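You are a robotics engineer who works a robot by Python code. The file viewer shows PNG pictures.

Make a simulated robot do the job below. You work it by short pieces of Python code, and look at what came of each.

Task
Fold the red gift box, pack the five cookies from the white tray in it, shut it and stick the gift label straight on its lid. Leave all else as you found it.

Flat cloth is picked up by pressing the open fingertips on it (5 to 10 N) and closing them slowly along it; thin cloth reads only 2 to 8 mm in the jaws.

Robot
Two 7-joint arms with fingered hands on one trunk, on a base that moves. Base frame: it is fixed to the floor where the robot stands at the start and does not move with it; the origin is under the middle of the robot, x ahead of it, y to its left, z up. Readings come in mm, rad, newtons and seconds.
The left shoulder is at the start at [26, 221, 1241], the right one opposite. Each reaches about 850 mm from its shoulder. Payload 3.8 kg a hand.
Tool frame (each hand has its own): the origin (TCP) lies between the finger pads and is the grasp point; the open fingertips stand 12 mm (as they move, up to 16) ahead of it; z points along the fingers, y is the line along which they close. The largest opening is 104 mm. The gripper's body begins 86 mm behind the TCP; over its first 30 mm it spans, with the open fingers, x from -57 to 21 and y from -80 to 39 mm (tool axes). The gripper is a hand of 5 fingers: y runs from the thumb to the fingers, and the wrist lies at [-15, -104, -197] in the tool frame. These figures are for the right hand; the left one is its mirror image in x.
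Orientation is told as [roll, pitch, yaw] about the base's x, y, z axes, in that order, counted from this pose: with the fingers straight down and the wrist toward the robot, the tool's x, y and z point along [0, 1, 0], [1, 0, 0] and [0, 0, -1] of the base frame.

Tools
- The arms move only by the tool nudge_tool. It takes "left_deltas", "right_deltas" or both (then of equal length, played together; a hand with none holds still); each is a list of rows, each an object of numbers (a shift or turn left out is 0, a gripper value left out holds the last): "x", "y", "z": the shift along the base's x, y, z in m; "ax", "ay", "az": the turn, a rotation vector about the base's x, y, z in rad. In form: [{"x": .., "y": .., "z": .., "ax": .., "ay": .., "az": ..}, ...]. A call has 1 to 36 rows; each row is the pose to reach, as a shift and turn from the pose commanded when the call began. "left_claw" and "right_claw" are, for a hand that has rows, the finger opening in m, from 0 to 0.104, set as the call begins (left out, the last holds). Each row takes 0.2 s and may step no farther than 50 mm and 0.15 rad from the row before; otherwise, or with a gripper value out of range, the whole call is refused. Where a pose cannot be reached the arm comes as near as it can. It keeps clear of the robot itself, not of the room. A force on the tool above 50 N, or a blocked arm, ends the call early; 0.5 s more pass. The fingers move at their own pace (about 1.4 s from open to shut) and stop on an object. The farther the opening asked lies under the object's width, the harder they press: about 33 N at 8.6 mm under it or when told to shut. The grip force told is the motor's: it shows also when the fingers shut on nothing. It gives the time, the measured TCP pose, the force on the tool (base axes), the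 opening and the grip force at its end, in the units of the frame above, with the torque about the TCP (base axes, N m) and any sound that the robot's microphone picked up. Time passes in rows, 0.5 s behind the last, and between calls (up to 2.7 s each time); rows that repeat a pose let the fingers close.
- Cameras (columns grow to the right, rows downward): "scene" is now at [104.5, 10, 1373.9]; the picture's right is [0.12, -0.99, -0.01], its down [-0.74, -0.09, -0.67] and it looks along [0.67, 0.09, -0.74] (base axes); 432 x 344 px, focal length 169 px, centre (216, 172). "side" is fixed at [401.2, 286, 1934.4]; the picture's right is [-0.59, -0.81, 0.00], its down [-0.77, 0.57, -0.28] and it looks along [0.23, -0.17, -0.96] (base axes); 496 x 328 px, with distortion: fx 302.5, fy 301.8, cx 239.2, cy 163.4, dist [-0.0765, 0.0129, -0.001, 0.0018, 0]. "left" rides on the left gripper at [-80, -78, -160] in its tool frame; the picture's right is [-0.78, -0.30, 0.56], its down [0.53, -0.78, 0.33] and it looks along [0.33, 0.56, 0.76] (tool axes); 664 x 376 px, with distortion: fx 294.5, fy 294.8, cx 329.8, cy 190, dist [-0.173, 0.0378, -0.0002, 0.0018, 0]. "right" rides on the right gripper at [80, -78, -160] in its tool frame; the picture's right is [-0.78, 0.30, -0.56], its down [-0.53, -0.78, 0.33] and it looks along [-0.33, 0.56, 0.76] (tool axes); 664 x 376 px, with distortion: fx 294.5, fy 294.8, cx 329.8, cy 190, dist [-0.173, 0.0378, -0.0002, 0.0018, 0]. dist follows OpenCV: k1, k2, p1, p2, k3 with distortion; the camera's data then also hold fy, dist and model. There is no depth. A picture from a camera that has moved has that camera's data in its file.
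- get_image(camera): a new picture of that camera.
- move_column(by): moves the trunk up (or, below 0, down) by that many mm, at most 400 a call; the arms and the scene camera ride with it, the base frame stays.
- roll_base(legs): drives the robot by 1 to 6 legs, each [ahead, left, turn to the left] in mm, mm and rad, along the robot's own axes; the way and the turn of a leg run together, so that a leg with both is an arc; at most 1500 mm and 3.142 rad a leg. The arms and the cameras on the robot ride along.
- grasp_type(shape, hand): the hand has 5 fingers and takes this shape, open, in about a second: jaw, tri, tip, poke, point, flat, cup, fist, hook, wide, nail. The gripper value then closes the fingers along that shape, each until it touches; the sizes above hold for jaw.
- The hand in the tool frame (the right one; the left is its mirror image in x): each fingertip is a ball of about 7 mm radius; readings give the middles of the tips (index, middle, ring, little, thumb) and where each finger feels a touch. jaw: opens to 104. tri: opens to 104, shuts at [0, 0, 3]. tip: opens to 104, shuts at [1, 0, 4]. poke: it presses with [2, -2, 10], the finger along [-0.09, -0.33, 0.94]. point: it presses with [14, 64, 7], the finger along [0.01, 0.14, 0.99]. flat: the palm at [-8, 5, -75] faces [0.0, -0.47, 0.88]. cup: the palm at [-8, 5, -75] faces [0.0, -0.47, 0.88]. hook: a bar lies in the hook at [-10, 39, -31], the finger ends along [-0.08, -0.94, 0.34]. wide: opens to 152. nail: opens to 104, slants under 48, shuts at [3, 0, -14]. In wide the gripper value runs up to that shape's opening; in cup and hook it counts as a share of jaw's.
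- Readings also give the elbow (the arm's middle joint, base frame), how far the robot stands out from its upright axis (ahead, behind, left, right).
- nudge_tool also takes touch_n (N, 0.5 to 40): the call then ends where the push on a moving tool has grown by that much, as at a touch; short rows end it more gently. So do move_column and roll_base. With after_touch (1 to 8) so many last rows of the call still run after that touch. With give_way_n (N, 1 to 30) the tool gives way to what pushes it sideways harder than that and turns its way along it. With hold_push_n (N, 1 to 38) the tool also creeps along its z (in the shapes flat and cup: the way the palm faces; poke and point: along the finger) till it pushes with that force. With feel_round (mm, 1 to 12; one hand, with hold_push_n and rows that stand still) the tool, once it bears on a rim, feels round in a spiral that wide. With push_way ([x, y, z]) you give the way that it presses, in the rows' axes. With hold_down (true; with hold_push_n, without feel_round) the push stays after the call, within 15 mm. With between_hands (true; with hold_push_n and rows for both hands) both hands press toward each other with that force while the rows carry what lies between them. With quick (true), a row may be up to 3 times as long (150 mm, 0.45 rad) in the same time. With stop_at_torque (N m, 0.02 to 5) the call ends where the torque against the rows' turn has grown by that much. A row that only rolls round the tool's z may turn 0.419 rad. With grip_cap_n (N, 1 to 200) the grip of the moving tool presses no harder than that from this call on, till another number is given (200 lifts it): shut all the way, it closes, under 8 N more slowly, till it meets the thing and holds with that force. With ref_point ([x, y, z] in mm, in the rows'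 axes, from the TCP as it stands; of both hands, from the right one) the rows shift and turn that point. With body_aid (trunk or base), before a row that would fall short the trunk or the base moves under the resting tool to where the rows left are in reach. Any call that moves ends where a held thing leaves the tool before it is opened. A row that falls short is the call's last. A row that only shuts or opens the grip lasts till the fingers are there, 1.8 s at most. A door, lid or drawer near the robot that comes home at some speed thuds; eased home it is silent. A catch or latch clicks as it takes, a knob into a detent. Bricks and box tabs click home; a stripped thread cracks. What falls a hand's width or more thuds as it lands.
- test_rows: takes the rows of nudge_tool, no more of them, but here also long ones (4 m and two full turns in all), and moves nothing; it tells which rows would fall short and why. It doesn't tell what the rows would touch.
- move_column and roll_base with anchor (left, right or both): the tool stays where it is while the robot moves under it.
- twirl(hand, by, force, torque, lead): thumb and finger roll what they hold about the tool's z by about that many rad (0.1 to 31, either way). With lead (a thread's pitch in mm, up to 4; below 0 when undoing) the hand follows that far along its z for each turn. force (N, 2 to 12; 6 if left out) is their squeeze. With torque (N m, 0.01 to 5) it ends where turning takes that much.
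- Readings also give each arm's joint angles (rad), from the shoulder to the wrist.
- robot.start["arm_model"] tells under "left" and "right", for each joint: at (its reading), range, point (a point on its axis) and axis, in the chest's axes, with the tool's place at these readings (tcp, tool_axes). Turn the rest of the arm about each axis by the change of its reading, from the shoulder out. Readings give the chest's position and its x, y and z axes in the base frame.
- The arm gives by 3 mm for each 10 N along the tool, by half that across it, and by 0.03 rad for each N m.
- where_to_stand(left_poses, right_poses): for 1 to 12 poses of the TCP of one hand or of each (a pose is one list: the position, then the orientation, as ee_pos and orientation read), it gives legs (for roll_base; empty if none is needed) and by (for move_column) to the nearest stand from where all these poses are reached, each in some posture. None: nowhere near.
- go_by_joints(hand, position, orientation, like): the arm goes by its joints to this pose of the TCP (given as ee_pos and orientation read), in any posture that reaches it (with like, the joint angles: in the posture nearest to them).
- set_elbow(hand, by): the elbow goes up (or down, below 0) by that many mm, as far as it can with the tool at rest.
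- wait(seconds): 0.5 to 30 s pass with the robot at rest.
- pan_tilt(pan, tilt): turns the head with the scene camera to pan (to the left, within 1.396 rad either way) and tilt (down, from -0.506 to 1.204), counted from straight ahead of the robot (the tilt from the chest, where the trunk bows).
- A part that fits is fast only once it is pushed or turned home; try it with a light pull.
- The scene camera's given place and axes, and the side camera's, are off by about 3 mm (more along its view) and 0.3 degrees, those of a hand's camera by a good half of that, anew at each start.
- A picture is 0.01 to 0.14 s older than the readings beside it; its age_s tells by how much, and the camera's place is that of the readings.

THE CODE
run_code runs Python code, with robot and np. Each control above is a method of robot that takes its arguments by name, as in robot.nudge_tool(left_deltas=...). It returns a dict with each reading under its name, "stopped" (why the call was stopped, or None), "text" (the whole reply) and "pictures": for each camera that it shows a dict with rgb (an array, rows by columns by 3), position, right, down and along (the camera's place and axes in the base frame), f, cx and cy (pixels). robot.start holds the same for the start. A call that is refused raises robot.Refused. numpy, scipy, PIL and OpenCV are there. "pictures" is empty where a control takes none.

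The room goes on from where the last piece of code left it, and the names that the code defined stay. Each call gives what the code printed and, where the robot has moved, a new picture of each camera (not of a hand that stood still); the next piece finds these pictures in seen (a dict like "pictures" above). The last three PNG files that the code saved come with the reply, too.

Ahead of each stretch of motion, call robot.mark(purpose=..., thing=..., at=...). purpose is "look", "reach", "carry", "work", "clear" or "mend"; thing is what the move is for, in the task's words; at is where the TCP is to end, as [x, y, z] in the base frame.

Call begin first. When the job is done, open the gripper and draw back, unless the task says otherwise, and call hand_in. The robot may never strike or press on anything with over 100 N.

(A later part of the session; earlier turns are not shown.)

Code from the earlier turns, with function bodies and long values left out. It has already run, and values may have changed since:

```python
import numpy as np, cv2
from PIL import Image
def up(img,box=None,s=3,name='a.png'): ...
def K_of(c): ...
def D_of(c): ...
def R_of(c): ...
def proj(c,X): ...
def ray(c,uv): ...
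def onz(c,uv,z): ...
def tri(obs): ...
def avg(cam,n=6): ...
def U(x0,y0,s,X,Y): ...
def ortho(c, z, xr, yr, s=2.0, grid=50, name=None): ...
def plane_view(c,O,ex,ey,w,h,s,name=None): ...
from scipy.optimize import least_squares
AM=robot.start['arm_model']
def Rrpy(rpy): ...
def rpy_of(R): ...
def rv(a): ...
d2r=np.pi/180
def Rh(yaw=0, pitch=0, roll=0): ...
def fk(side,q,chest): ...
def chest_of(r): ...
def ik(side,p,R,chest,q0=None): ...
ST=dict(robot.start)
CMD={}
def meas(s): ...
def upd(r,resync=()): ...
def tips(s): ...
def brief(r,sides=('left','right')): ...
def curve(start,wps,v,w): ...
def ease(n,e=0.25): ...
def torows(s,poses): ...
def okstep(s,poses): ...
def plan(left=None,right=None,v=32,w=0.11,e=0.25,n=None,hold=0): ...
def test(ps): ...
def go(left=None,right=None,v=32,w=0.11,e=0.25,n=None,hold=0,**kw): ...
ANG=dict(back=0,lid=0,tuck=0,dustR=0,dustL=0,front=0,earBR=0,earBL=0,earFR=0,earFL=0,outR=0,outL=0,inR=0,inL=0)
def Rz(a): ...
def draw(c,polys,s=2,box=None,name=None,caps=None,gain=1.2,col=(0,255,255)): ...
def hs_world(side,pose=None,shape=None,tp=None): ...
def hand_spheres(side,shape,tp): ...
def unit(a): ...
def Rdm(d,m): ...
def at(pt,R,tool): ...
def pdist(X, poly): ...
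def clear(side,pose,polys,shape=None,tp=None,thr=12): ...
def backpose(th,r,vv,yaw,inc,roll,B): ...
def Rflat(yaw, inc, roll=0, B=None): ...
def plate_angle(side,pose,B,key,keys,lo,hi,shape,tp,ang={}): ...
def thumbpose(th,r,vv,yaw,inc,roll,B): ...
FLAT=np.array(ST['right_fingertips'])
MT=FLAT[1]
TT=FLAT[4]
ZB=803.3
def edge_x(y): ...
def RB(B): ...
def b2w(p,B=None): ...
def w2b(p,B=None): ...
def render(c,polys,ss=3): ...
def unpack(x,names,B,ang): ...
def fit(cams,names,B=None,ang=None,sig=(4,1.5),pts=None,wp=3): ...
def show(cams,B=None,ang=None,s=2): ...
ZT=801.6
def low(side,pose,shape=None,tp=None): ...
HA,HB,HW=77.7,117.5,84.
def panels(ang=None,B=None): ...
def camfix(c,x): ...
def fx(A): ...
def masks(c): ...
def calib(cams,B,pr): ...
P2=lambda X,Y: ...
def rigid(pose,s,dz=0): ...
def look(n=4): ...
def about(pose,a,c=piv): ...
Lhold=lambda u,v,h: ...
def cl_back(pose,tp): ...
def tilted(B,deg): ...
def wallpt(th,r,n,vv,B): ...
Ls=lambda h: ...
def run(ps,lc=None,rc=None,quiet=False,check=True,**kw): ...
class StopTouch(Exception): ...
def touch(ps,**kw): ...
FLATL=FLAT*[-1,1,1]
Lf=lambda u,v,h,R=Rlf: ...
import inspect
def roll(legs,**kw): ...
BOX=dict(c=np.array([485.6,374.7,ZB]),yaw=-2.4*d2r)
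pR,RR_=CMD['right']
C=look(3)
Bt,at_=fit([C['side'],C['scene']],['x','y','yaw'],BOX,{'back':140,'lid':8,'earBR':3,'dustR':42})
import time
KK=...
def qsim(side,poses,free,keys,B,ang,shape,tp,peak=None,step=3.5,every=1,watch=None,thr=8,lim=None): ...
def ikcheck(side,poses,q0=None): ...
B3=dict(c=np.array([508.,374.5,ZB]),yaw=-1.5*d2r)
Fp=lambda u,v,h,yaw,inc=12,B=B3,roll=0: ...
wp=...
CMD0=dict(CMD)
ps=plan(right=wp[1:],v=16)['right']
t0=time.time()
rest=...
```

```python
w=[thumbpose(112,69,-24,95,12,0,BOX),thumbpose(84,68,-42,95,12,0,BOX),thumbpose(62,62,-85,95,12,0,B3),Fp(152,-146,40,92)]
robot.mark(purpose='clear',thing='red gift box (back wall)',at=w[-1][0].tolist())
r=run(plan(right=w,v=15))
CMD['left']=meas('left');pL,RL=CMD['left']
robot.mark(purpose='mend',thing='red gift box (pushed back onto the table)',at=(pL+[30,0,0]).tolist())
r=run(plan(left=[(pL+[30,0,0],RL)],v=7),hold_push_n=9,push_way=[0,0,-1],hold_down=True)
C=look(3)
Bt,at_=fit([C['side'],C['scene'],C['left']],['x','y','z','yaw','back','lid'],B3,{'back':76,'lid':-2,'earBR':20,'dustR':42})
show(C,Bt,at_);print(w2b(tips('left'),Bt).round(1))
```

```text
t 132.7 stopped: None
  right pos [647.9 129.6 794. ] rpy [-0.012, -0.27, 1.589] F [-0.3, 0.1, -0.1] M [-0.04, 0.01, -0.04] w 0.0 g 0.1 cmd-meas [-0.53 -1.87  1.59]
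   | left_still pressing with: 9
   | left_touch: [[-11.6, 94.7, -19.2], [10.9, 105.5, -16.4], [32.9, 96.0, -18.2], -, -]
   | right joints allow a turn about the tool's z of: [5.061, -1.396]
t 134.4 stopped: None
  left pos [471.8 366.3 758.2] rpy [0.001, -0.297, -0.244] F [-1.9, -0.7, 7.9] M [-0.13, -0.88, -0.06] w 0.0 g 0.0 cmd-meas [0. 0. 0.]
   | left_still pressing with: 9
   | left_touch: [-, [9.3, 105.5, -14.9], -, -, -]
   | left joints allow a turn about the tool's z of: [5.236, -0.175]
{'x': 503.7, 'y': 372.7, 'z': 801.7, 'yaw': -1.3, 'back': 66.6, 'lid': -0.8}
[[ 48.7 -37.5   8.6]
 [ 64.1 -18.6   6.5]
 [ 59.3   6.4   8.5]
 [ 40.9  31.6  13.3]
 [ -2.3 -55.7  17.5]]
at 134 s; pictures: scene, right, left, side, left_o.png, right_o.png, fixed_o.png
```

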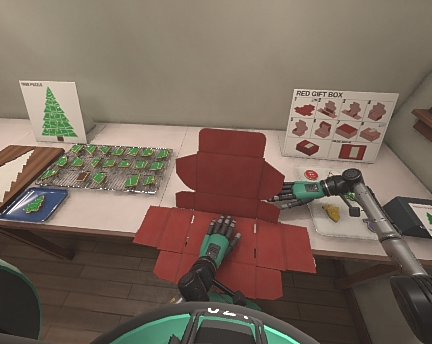

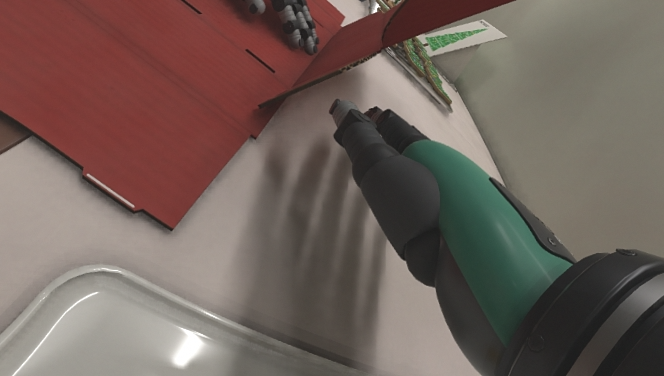

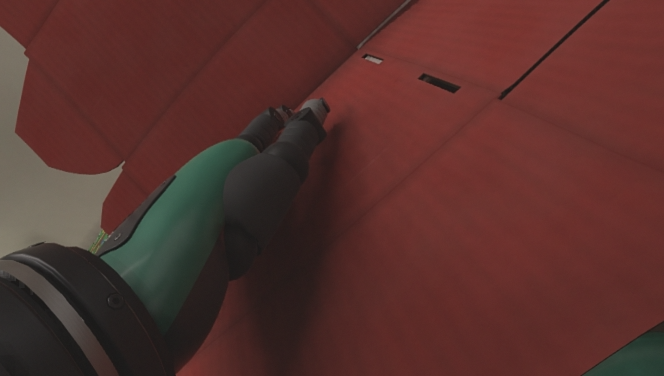

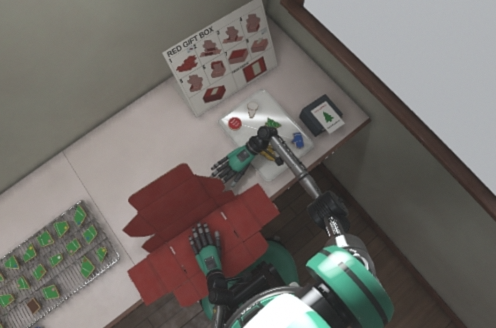

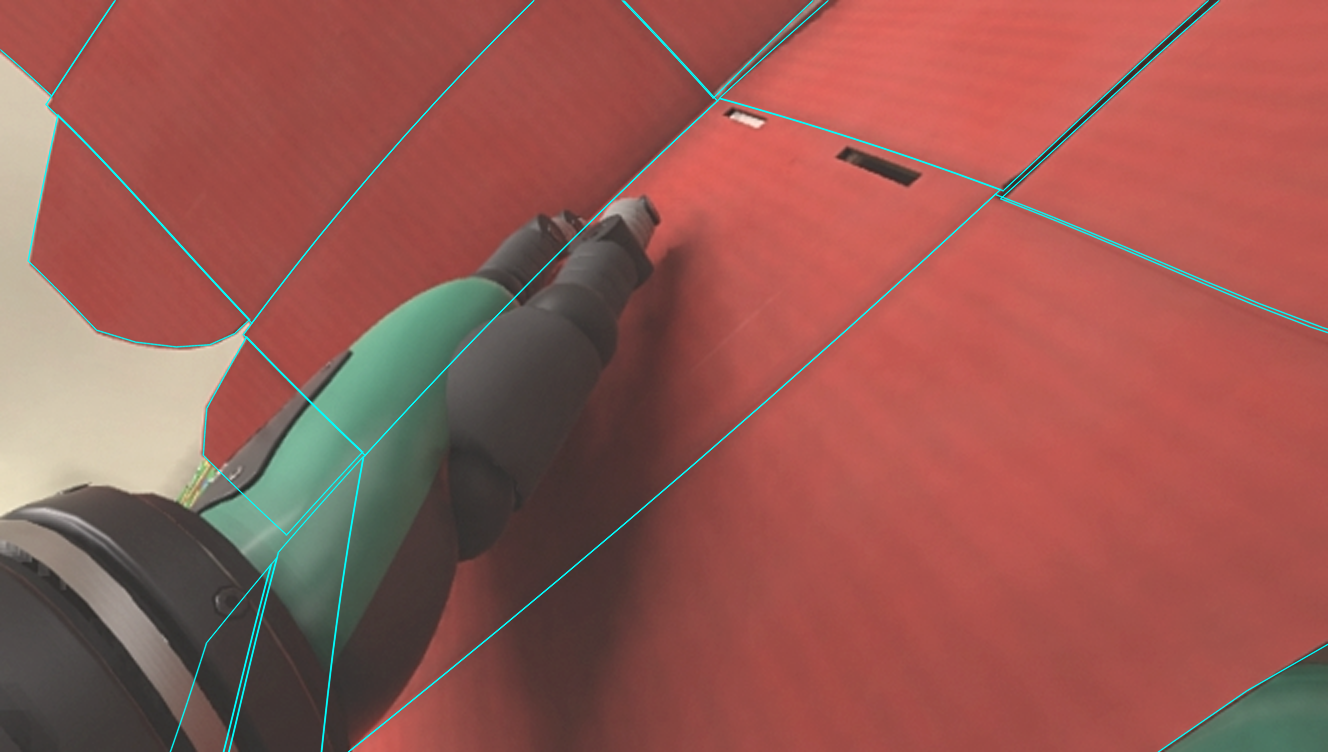

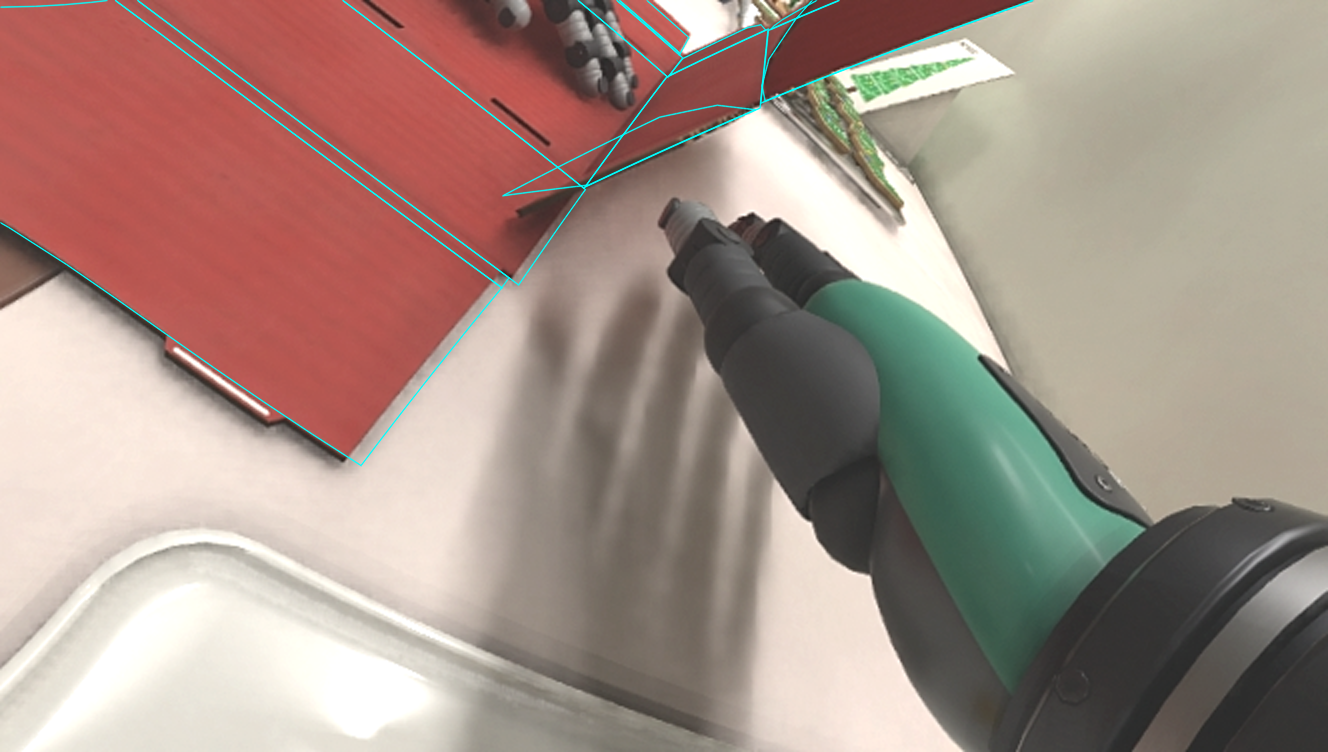

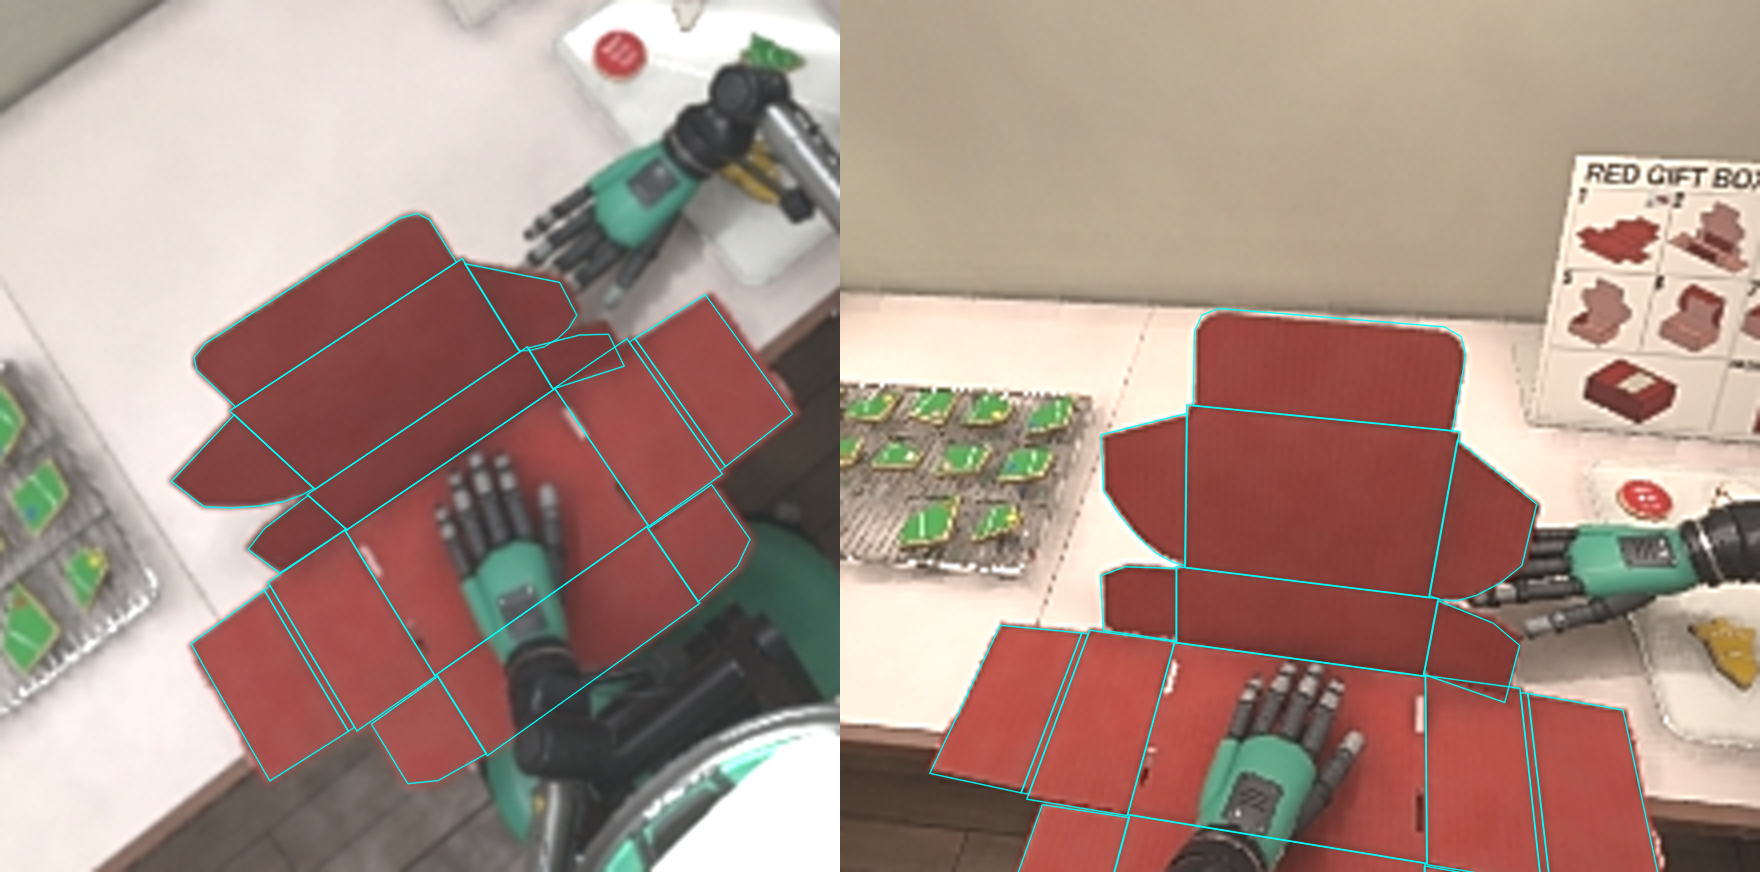

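```python
BOX=dict(c=np.array([503.,373.,ZB]),yaw=-1.4*d2r)
ANG.update(back=66.6,lid=-1,earBR=18,dustR=42);KK['back']=.15
Fp=lambda u,v,h,yaw,inc=12,B=None,roll=0:at(b2w([u,v,h],B),Rflat(yaw,inc,roll,B),MT)
wp=[Fp(112,-160,39,86),Fp(70,-150,39,76),Fp(48,-120,39,66),Fp(50,-97,39,60),Fp(58,-84,39,57)]
ps=plan(right=wp,v=12)
o,rest=qsim('right',[CMD['right']]+ps['right'],['back','earBR','dustR'],['back','earBR','dustR','lid'],BOX,{},'flat',FLAT);print(rest)
test(ps)
def hh(pR,pL,sR='flat',sL='flat',tR=None,tL=None):
    a,ra=hs_world('right',pR,sR,FLAT if tR is None else tR);b,rb=hs_world('left',pL,sL,FLATL if tL is None else tL)
    D=np.linalg.norm(a[:,None]-b[None],axis=2)-ra[:,None]-rb[None];i=np.unravel_index(D.argmin(),D.shape);return round(float(D.min())),int(i[0]),int(i[1])
print([hh(p,meas('left')) for p in ps['right'][-5:]])
print(clear('left',meas('left'),{k:v for k,v in panels(o[-1]).items() if k=='earBR'},thr=50))
```

```text
0 {'back': 67, 'earBR': 18, 'dustR': 42} {} low 33
1 {'back': 67, 'earBR': 18, 'dustR': 42} {} low 33
2 {'back': 67, 'earBR': 18, 'dustR': 42} {} low 32
3 {'back': 67, 'earBR': 18, 'dustR': 42} {} low 32
4 {'back': 67, 'earBR': 18, 'dustR': 42} {} low 32
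5 {'back': 67, 'earBR': 18, 'dustR': 42} {} low 32
6 {'back': 67, 'earBR': 18, 'dustR': 42} {} low 32
7 {'back': 67, 'earBR': 18, 'dustR': 42} {'earBR': (3, 7)} low 32
8 {'back': 68, 'earBR': 23, 'dustR': 42} {'earBR': (1, 7)} low 32
9 {'back': 70, 'earBR': 30, 'dustR': 42} {'earBR': (1, 9)} low 32
10 {'back': 70, 'earBR': 39, 'dustR': 42} {'earBR': (1, 9)} low 32
11 {'back': 70, 'earBR': 48, 'dustR': 42} {'earBR': (1, 9)} low 32
12 {'back': 69, 'earBR': 55, 'dustR': 42} {'earBR': (1, 9)} low 32
13 {'back': 69, 'earBR': 63, 'dustR': 42} {'earBR': (1, 9)} low 32
14 {'back': 68, 'earBR': 72, 'dustR': 42} {'earBR': (1, 9)} low 32
15 {'back': 68, 'earBR': 82, 'dustR': 42} {'earBR': (1, 24)} low 32
16 {'back': 66, 'earBR': 93, 'dustR': 42} {'earBR': (1, 24)} low 32
17 {'back': 64, 'earBR': 104, 'dustR': 42} {'earBR': (1, 24)} low 32
18 {'back': 62, 'earBR': 114, 'dustR': 42} {'earBR': (1, 24)} low 32
19 {'back': 60, 'earBR': 123, 'dustR': 42} {'earBR': (1, 24)} low 32
20 {'back': 59, 'earBR': 130, 'dustR': 42} {'earBR': (1, 24)} low 32
21 {'back': 57, 'earBR': 135, 'dustR': 42} {'earBR': (1, 24)} low 32
22 {'back': 43, 'earBR': 135, 'dustR': 42} {'earBR': (0, 24)} low 32
{'back': 66.6, 'earBR': np.float64(81.15938064460272), 'dustR': 42}
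rows 22
every row is in reach
right fingertips at the last pose, as now bent (base frame): [[535.0, 292.0, 842.0], [559.0, 289.0, 840.0], [573.0, 268.0, 842.0], [578.0, 236.0, 848.0], [487.0, 271.0, 852.0]]
[(45, 9, 69), (39, 9, 69), (36, 9, 69), (34, 9, 69), (34, 9, 69)]
{'earBR': (31.3, 7)}
at 134 s; pictures: scene, side
```

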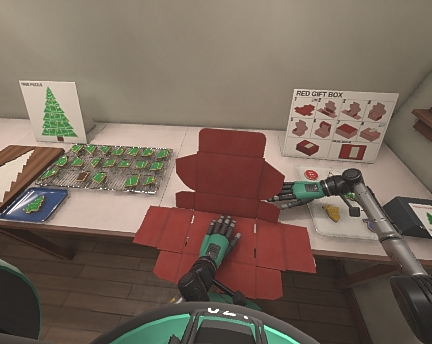

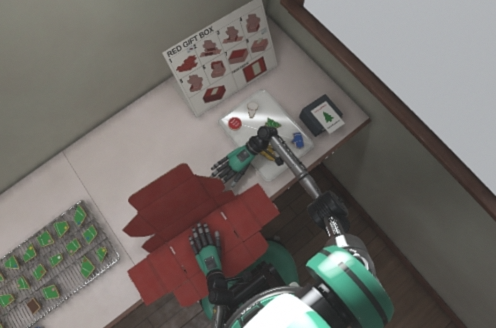

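```python
wp=[Fp(112,-160,39,86),Fp(70,-150,39,76),Fp(48,-120,39,66),Fp(50,-98,39,60),Fp(54,-89,39,58)]
robot.mark(purpose='work',thing='red gift box (fold the right back ear)',at=wp[-1][0].tolist())
r=run(plan(right=wp,v=12))
C=look(3)
Bt,at_=fit([C['side'],C['scene'],C['left']],['x','y','yaw','back'],BOX,{'back':60,'earBR':130})
show(C,Bt,at_);print(w2b(tips('right'),Bt).round(1))
```

```text
t 139.2 stopped: None
  right pos [495.1 207.3 791.3] rpy [-0.009, -0.279, 0.995] F [-0.5, -0.1, -0.6] M [0.04, -0.03, -0.05] w 96.0 g 0.1 cmd-meas [-1.57 -0.09  3.29]
   | left_still pressing with: 9
   | left_touch: [[-12.2, 94.1, -17.4], [11.9, 103.0, -14.8], -, -, -]
   | right_touch: [-, [-13.8, 114.8, -19.1], -, -, -]
   | right joints allow a turn about the tool's z of: [0.873, -4.189]
{'x': 503.7, 'y': 373.4, 'yaw': -1.4, 'back': 62.8}
[[  29.7  -87.8   38. ]
 [  54.7  -88.4   36. ]
 [  68.4 -108.6   37.8]
 [  74.5 -141.1   44. ]
 [ -17.1 -110.5   48.8]]
at 139 s; pictures: scene, right, side, left_o.png, right_o.png, fixed_o.png
```

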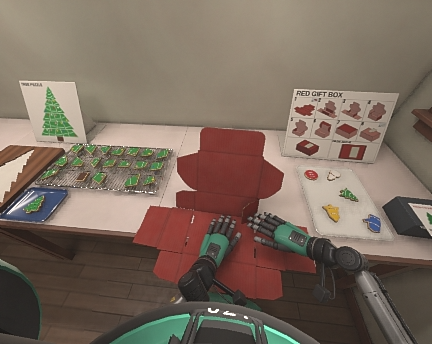

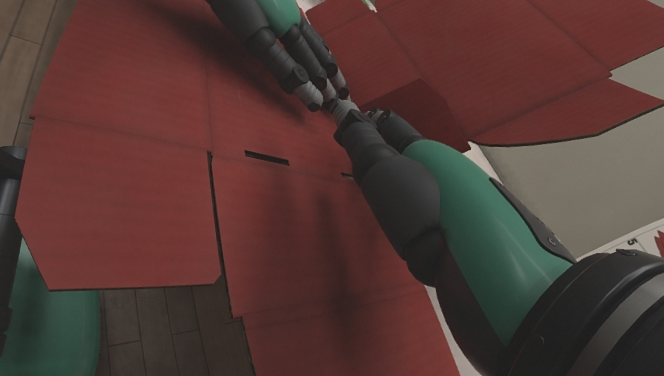

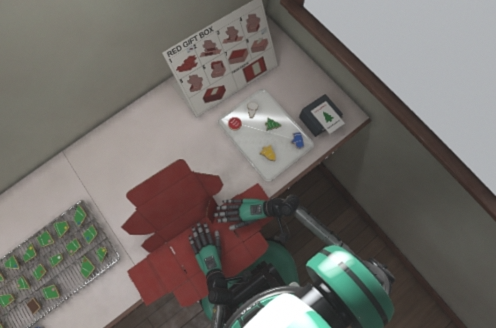

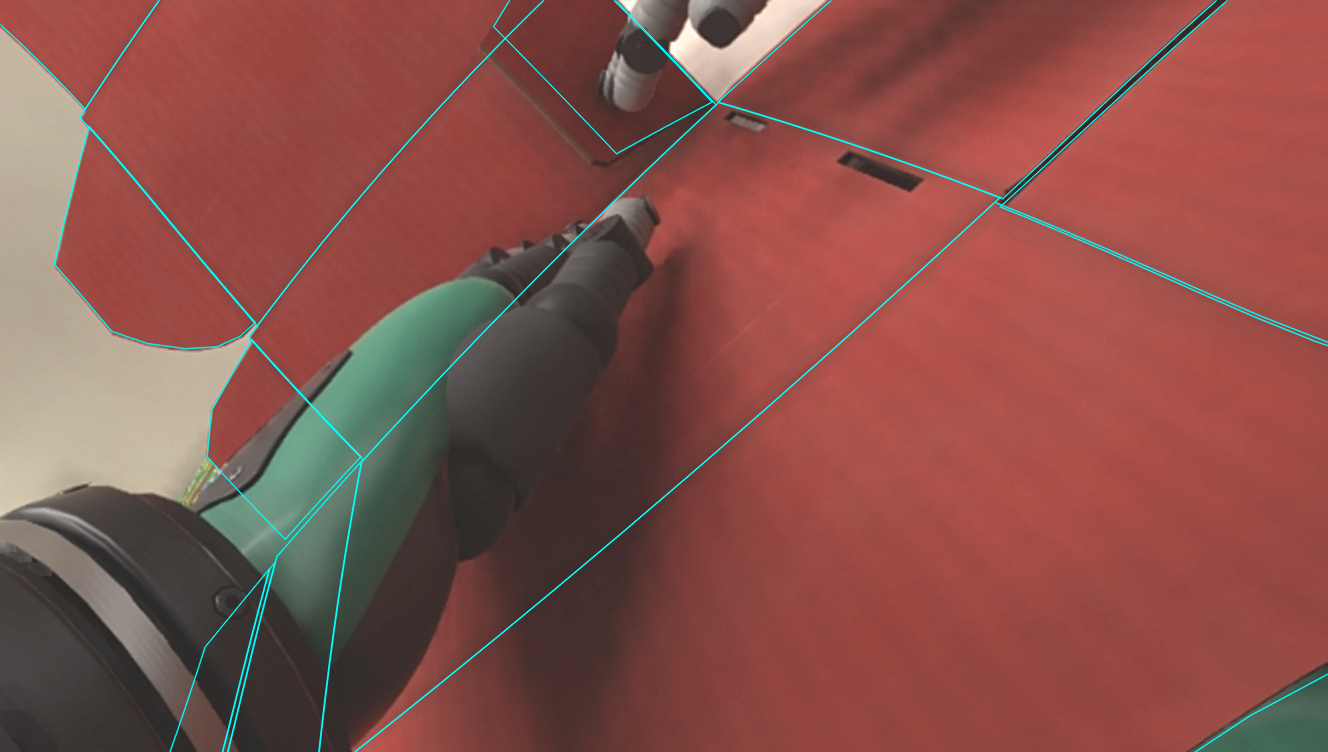

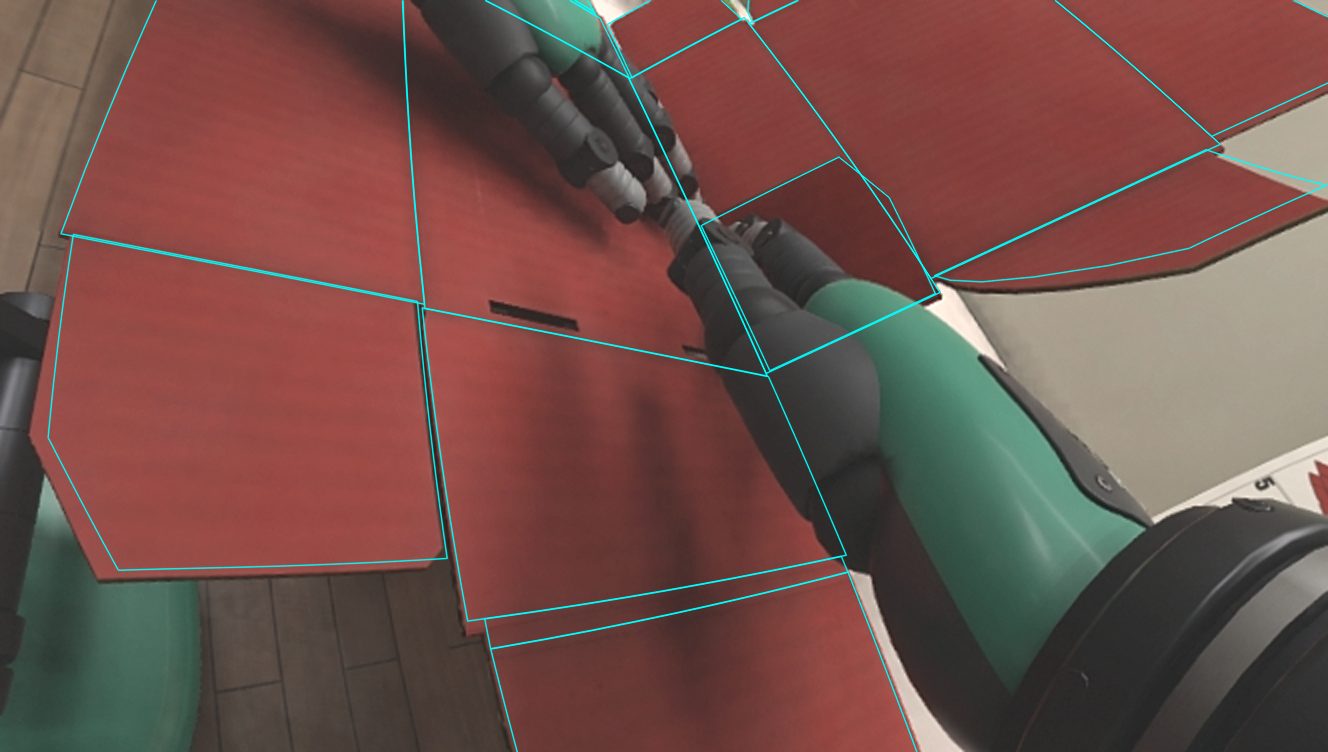

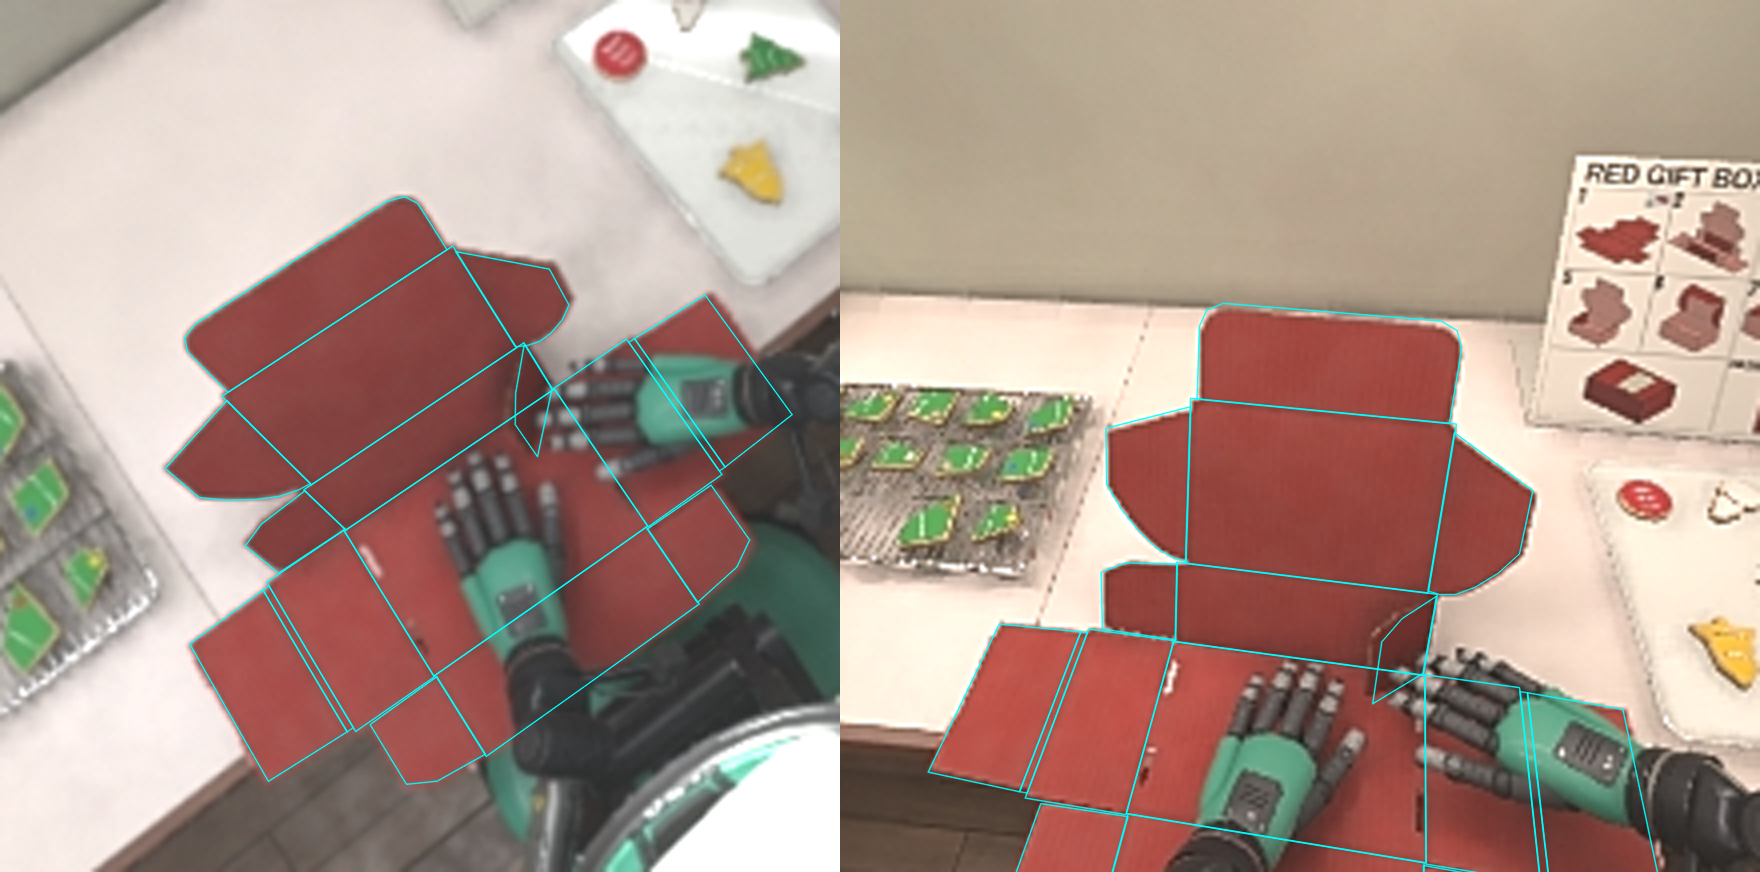

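```python
cr=C['right']
up(cv2.convertScaleAbs(cr['rgb'],alpha=1.6),(0,90,330,376),4,'a.png')
im=ortho(cr,ZB,(320,600),(130,330),s=5,grid=20);Image.fromarray(cv2.convertScaleAbs(im,alpha=1.7)).save('b.png')
```

```text
at 139 s; pictures: a.png, b.png
```

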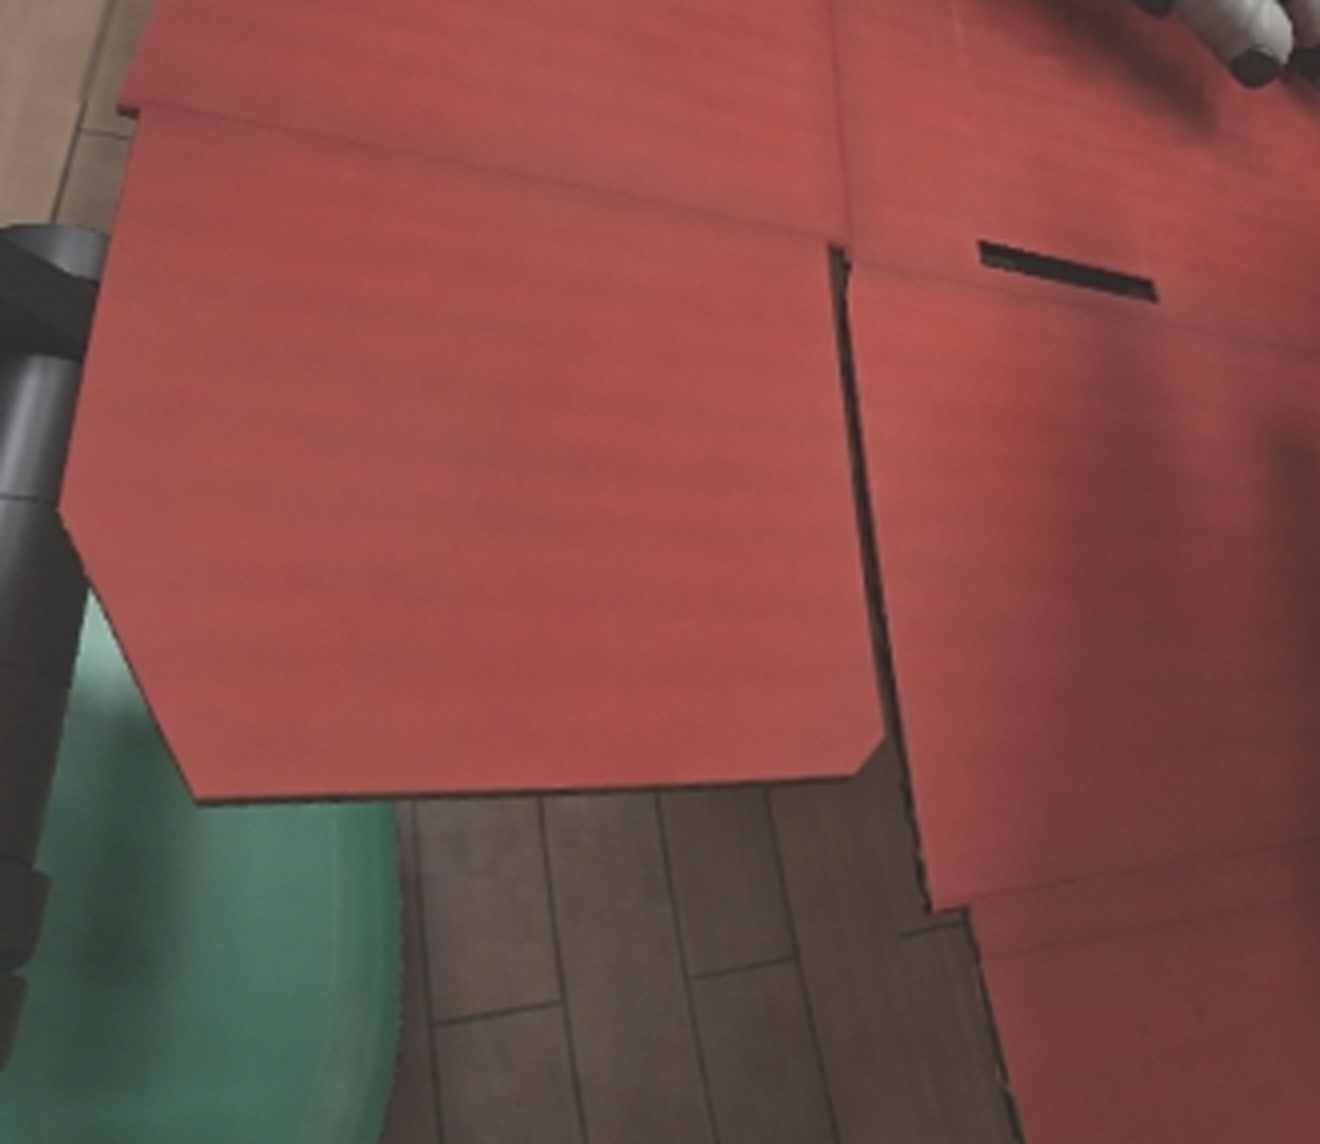

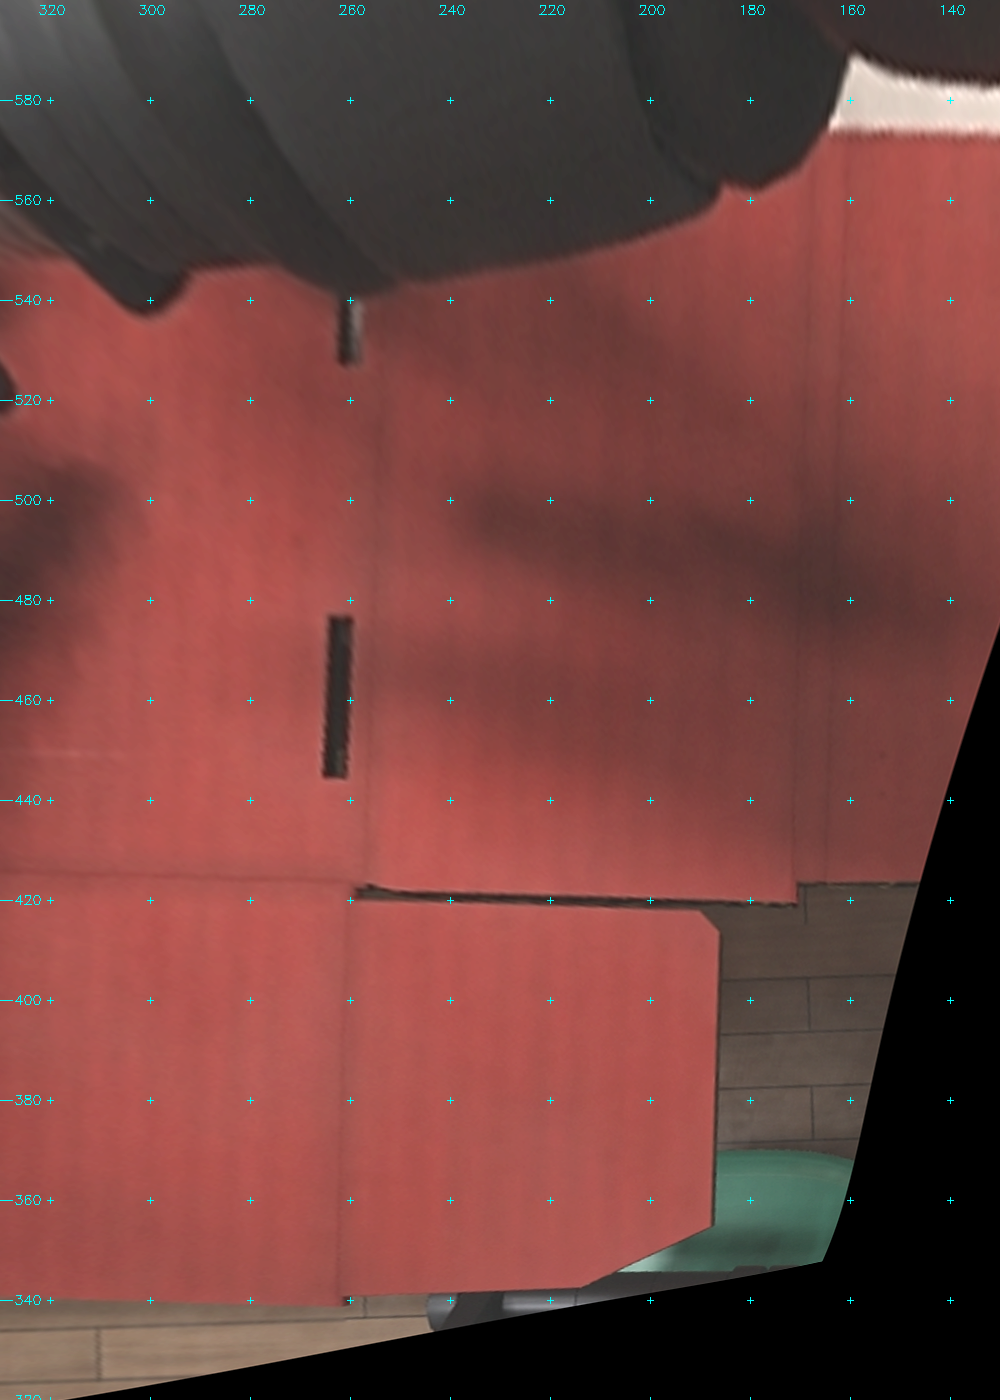

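```python
src=inspect.getsource(panels).replace("ear=[(0,2),(72,3),(72,64),(48,77),(0,82)]","ear=[(0,3.5),(73.5,3.5),(73.5,66.5),(48.5,79.5),(0,82)]").replace("s2*115.5","s2*113.8").replace("rect(HW,116)","rect(HW,114.5)").replace("rect(HW,78.5)","rect(85,79)").replace("Bd=child(W,(HW,0)","Bd=child(W,(85,0)")
PANELS_SRC=src;exec(src)
BOX=dict(c=np.array([503.,373.4,ZB]),yaw=-1.4*d2r);ANG.update(earBR=76,dustR=36)
JO=np.array([[6,59,3],[-11,59,4],[-28,60,0],[-43,57,-19],[0,-60,2.]]);JSR=np.array([[6,7,4],[-11,7,4],[-27,8,0],[-42,10,-12],[0,-8,3.]])
def jaw(w,side='right'):
    t=JSR+(JO-JSR)*w/104
    return t*[-1,1,1] if side=='left' else t
def Rb(yaw,pitch=0,roll=0,B=None): return Rh(yaw+(B or BOX)['yaw']/d2r,pitch,roll)
def fw(th,r,v,yaw,pitch,roll=0,n=9.5):
    t=th*d2r;return at(b2w([-HA-r*np.cos(t)-n*np.sin(t),v,r*np.sin(t)-n*np.cos(t)]),Rb(yaw,pitch,roll),JO[4])
ch=chest_of(ST);print(AM['right']['range'],ST['right_joint angles'])
for yaw in(45,55,65):
  for pitch in(70,80,90,100):
    row=[]
    for roll_ in(-30,0,30):
        p=fw(0,66,-75,yaw,pitch,roll_);q,e,m=ik('right',*p,ch,ST['right_joint angles'])
        cl=clear('right',p,{k:v for k,v in panels().items() if k in('front','earFR')},'jaw',JO,thr=30)
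        row.append((round(e),round(float(m),2),cl.get('front'),cl.get('earFR'),(p[0]+p[1]@[84,-84,-169]).round().tolist()))
    print(yaw,pitch,row[1],row[0][:2],row[2][:2])
```

```text
[[-1.15192, 2.96706], [-0.40143, 2.56563], [-2.56563, 2.56563], [0.03491, 2.51327], [-2.86234, 2.86234], [-2.00713, 2.00713], [-3.00197, 3.00197]] [-0.431, 0.396, -0.009, 2.068, 1.108, -0.953, -1.059]
45 70 (0, 0.27, (-8.7, 67), (10.9, 63), [177.0, 246.0, 830.0]) (0, 0.01) (0, 0.32)
45 80 (0, 0.31, (-10.0, 66), (7.8, 63), [175.0, 244.0, 800.0]) (0, 0.0) (0, 0.26)
45 90 (0, 0.3, (-5.6, 66), (7.2, 63), [176.0, 245.0, 770.0]) (0, 0.0) (0, 0.22)
45 100 (0, 0.18, (-1.1, 66), (9.1, 63), [181.0, 250.0, 740.0]) (0, 0.0) (0, 0.15)
55 70 (0, 0.35, (-8.7, 67), (6.0, 63), [190.0, 216.0, 830.0]) (0, 0.14) (0, 0.39)
55 80 (0, 0.38, (-10.1, 66), (1.4, 63), [187.0, 213.0, 800.0]) (0, 0.1) (0, 0.33)
55 90 (0, 0.36, (-6.9, 65), (-0.0, 63), [188.0, 214.0, 770.0]) (0, 0.06) (0, 0.28)
55 100 (0, 0.16, (-1.6, 65), (2.8, 63), [192.0, 220.0, 740.0]) (0, 0.0) (0, 0.22)
65 70 (0, 0.43, (-8.7, 67), (2.6, 63), [207.0, 188.0, 830.0]) (0, 0.25) (0, 0.47)
65 80 (0, 0.47, (-10.1, 66), (-4.2, 63), [206.0, 185.0, 800.0]) (0, 0.2) (0, 0.4)
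65 90 (0, 0.33, (-9.4, 63), (-7.3, 63), [206.0, 186.0, 770.0]) (0, 0.15) (0, 0.35)
65 100 (0, 0.14, (-3.0, 63), (-3.5, 58), [209.0, 192.0, 740.0]) (0, 0.08) (0, 0.29)
at 139 s; pictures: none, as the robot has not moved
```

```python
def dry(side,start,wps,**kw):
    c0=CMD[side];CMD[side]=start
    try: return plan(**{side:wps},**kw)[side]
    finally: CMD[side]=c0
def scan(side,poses,shape,tp,ang=None,thr=8,keys=None,B=None):
    pl=panels(ang,B);pl={k:v for k,v in pl.items() if keys is None or k in keys}
    for j,p in enumerate(poses):
        c=clear(side,p,pl,shape,tp if np.ndim(tp)==2 else tp[j],thr)
        if c: print('  ',side,j,c)
Tp=lambda u,v,h,yaw,pitch,roll=0,side='right',tool=None:at(b2w([u,v,h]),Rb(yaw,pitch,roll),(JO[4] if tool is None else tool))
pL,RL=meas('left')
Lpre=(b2w([18,38,48]),Rb(-80,0));Lhold=(b2w([20,20,12]),Rb(-80,0))
wL=[(pL+[-8,2,22],RL),(b2w([-8,15,25]),Rb(-45,8)),Lpre]
Rpre=(np.array([322.,128,822]),Rb(57,72))
wR=[Fp(15,-150,48,62),(np.array([385.,140,822]),Rb(58,42)),Rpre]
CMD['left']=(pL,RL)
ps=plan(left=wL,right=wR,v=26);test(ps)
scan('left',ps['left'],'flat',FLATL);scan('right',ps['right'],'flat',FLAT)
print([hh(a,b)[0] for a,b in zip(ps['right'],ps['left'])])
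scan('left',[Lpre,Lhold],'jaw',[jaw(104,'left'),jaw(60,'left')],{'front':135},thr=15);scan('right',[Rpre],'jaw',JO,thr=30)
w2=[fw(0,72,-120,56,84,n=42),fw(0,66,-72,55,86,n=34)]
w3=[fw(12,66,-70,55,86,n=14),fw(40,68,-70,55,82),fw(70,70,-70,56,76),fw(100,70,-70,57,72),fw(120,70,-70,58,70),fw(135,70,-70,58,70)]
p2=dry('right',Rpre,w2,v=20);p3=dry('right',w2[-1],w3,v=12)
scan('right',p2,'jaw',JO,thr=12)
o,rest=qsim('right',[w2[-1]]+p3,['front','earFR'],['front','earFR'],BOX,{},'jaw',JO,every=2)
print([hh(a,Lhold,'jaw','jaw',JO,jaw(60,'left'))[0] for a in p3])
q=ikcheck('right',[Rpre]+w2+w3);ikcheck('left',wL+[Lhold])
test({'right':wR+w2+w3[:3]})
```

```text
rows 15
every row is in reach
left fingertips at the last pose, as now bent (base frame): [[524.0, 316.0, 866.0], [548.0, 310.0, 861.0], [569.0, 321.0, 866.0], [586.0, 344.0, 879.0], [490.0, 349.0, 891.0]]
right fingertips at the last pose, as now bent (base frame): [[316.0, 142.0, 918.0], [339.0, 137.0, 927.0], [354.0, 117.0, 920.0], [361.0, 90.0, 904.0], [274.0, 130.0, 887.0]]
   left 0 {'base': (5.4, 9)}
   right 0 {'earBR': (-7.2, 20)}
   right 1 {'earBR': (-5.8, 23)}
   right 2 {'earBR': (-0.5, 24)}
[40, 53, 68, 80, 87, 96, 110, 128, 147, 167, 188, 210, 227, 241, 250]
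   left 1 {'base': (0.5, 24), 'back': (12.2, 54)}
   right 8 {'earFR': (10.1, 57)}
   right 9 {'earFR': (6.8, 57)}
   right 10 {'front': (8.5, 62), 'earFR': (4.0, 58)}
0 {'front': 0, 'earFR': 0} {'earFR': (4, 58)} low None
2 {'front': 0, 'earFR': 0} {'front': (3, 63), 'earFR': (7, 63)} low None
4 {'front': 10, 'earFR': 0} {'front': (1, 65), 'earFR': (7, 63)} low None
6 {'front': 26, 'earFR': 0} {'front': (1, 66)} low None
8 {'front': 44, 'earFR': 0} {'front': (1, 69)} low None
10 {'front': 63, 'earFR': 0} {'front': (1, 69)} low None
12 {'front': 82, 'earFR': 0} {'front': (1, 69)} low None
14 {'front': 101, 'earFR': 0} {'front': (1, 69)} low 172
16 {'front': 118, 'earFR': 0} {'front': (1, 69)} low 128
18 {'front': 130, 'earFR': 0} {'front': (1, 69)} low 53
19 {'front': 134, 'earFR': 0} {'front': (1, 69)} low 50
[129, 130, 131, 132, 133, 129, 122, 116, 109, 102, 97, 94, 92, 84, 74, 65, 58, 53, 50]
[(0.0, 0.24, 5), (0.0, 0.34, 5), (0.0, 0.38, 1), (0.0, 0.39, 1), (0.0, 0.36, 0), (0.0, 0.35, 0), (0.0, 0.44, 0), (0.0, 0.49, 3), (0.0, 0.5, 1)]
[(0.0, 0.41, 3), (0.0, 0.3, 3), (0.0, 0.51, 3), (0.0, 0.61, 3)]
rows 8
right hand would fall short: row 5, 6 (row 5: the arm would meet the robot's body; short by 45.0 mm and 0.035 rad; another posture of the arm reaches the last pose; with body_aid the robot looks for a place from which the rows are in reach)
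right fingertips at the last pose, as now bent (base frame): [[388.0, 325.0, 1021.0], [411.0, 319.0, 1030.0], [426.0, 299.0, 1023.0], [433.0, 273.0, 1005.0], [347.0, 315.0, 988.0]]
at 139 s; pictures: scene, side
```

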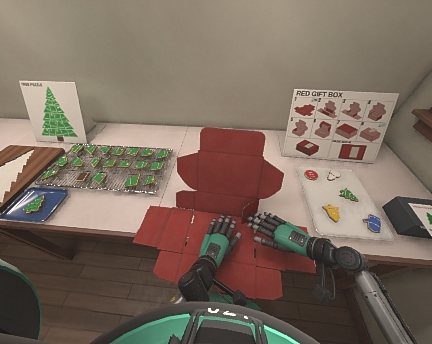

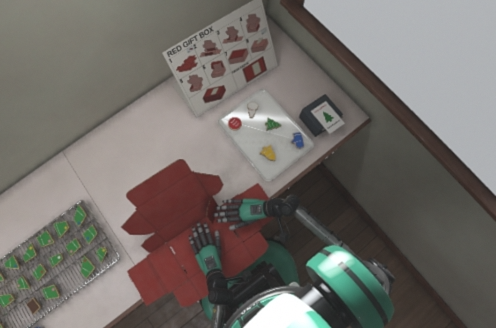

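```python
def tst(side,poses):
    t=robot.test_rows(**{side+'_deltas':torows(side,poses)})['text']
    if t.startswith('every'): return 'ok'
    import re
    m=re.search(r'row ([\d, ]+) \(row \d+: ([^;]*); short by ([\d.]+) mm and ([\d.]+)',t)
    return (m.group(1),m.group(2)[:22],m.group(3),m.group(4)) if m else t[:150]
for v,yaw,pitch,ro in((-72,55,86,0),(-90,55,86,0),(-72,65,95,0),(-85,65,95,0),(-72,72,98,0),(-85,62,95,25),(-85,62,95,-20),(-72,62,95,45),(-60,75,100,0)):
    p=fw(0,68,v,yaw,pitch,ro,n=24)
    print(v,yaw,pitch,ro,tst('right',wR+[fw(0,72,v-50,yaw,pitch,ro,n=42),p]),(p[0]+p[1]@[84,-84,-169]).round(),clear('right',p,{k:x for k,x in panels().items() if k in('front','earFR')},'jaw',JO,thr=30))
```

```text
-72 55 86 0 ('5', 'the arm would meet the', '51.0', '0.0') [186. 216. 767.] {'front': (4.2, 63), 'earFR': (7.8, 63)}
-90 55 86 0 ('5', 'the arm would meet the', '18.0', '0.0') [185. 198. 767.] {'front': (4.7, 65), 'earFR': (5.4, 65)}
-72 65 95 0 ('5', 'the arm would meet the', '34.0', '0.0') [206. 192. 740.] {'front': (6.8, 62), 'earFR': (-6.9, 58)}
-85 65 95 0 ('5', 'the arm would meet the', '18.0', '0.0') [205. 179. 740.] {'front': (9.2, 65), 'earFR': (-0.5, 58)}
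-72 72 98 0 ('5', 'the arm would meet the', '28.0', '0.0') [221. 176. 732.] {'front': (8.0, 62), 'earFR': (-18.3, 58)}
-85 62 95 25 ('5', 'the arm would meet the', '22.0', '0.0') [192. 191. 780.] {'front': (8.6, 65), 'earFR': (-6.9, 56)}
-85 62 95 -20 ('5', 'the arm would meet the', '56.0', '0.017') [215. 178. 714.] {'front': (10.3, 65), 'earFR': (10.7, 65)}
-72 62 95 45 ('5', 'the arm would meet the', '38.0', '0.0') [197. 201. 811.] {'front': (6.1, 62), 'earFR': (-16.1, 41)}
-60 75 100 0 ('5', 'the arm would meet the', '57.0', '0.017') [229. 183. 726.] {'front': (4.4, 62), 'earFR': (-18.4, 43)}
at 139 s; pictures: scene, side
```

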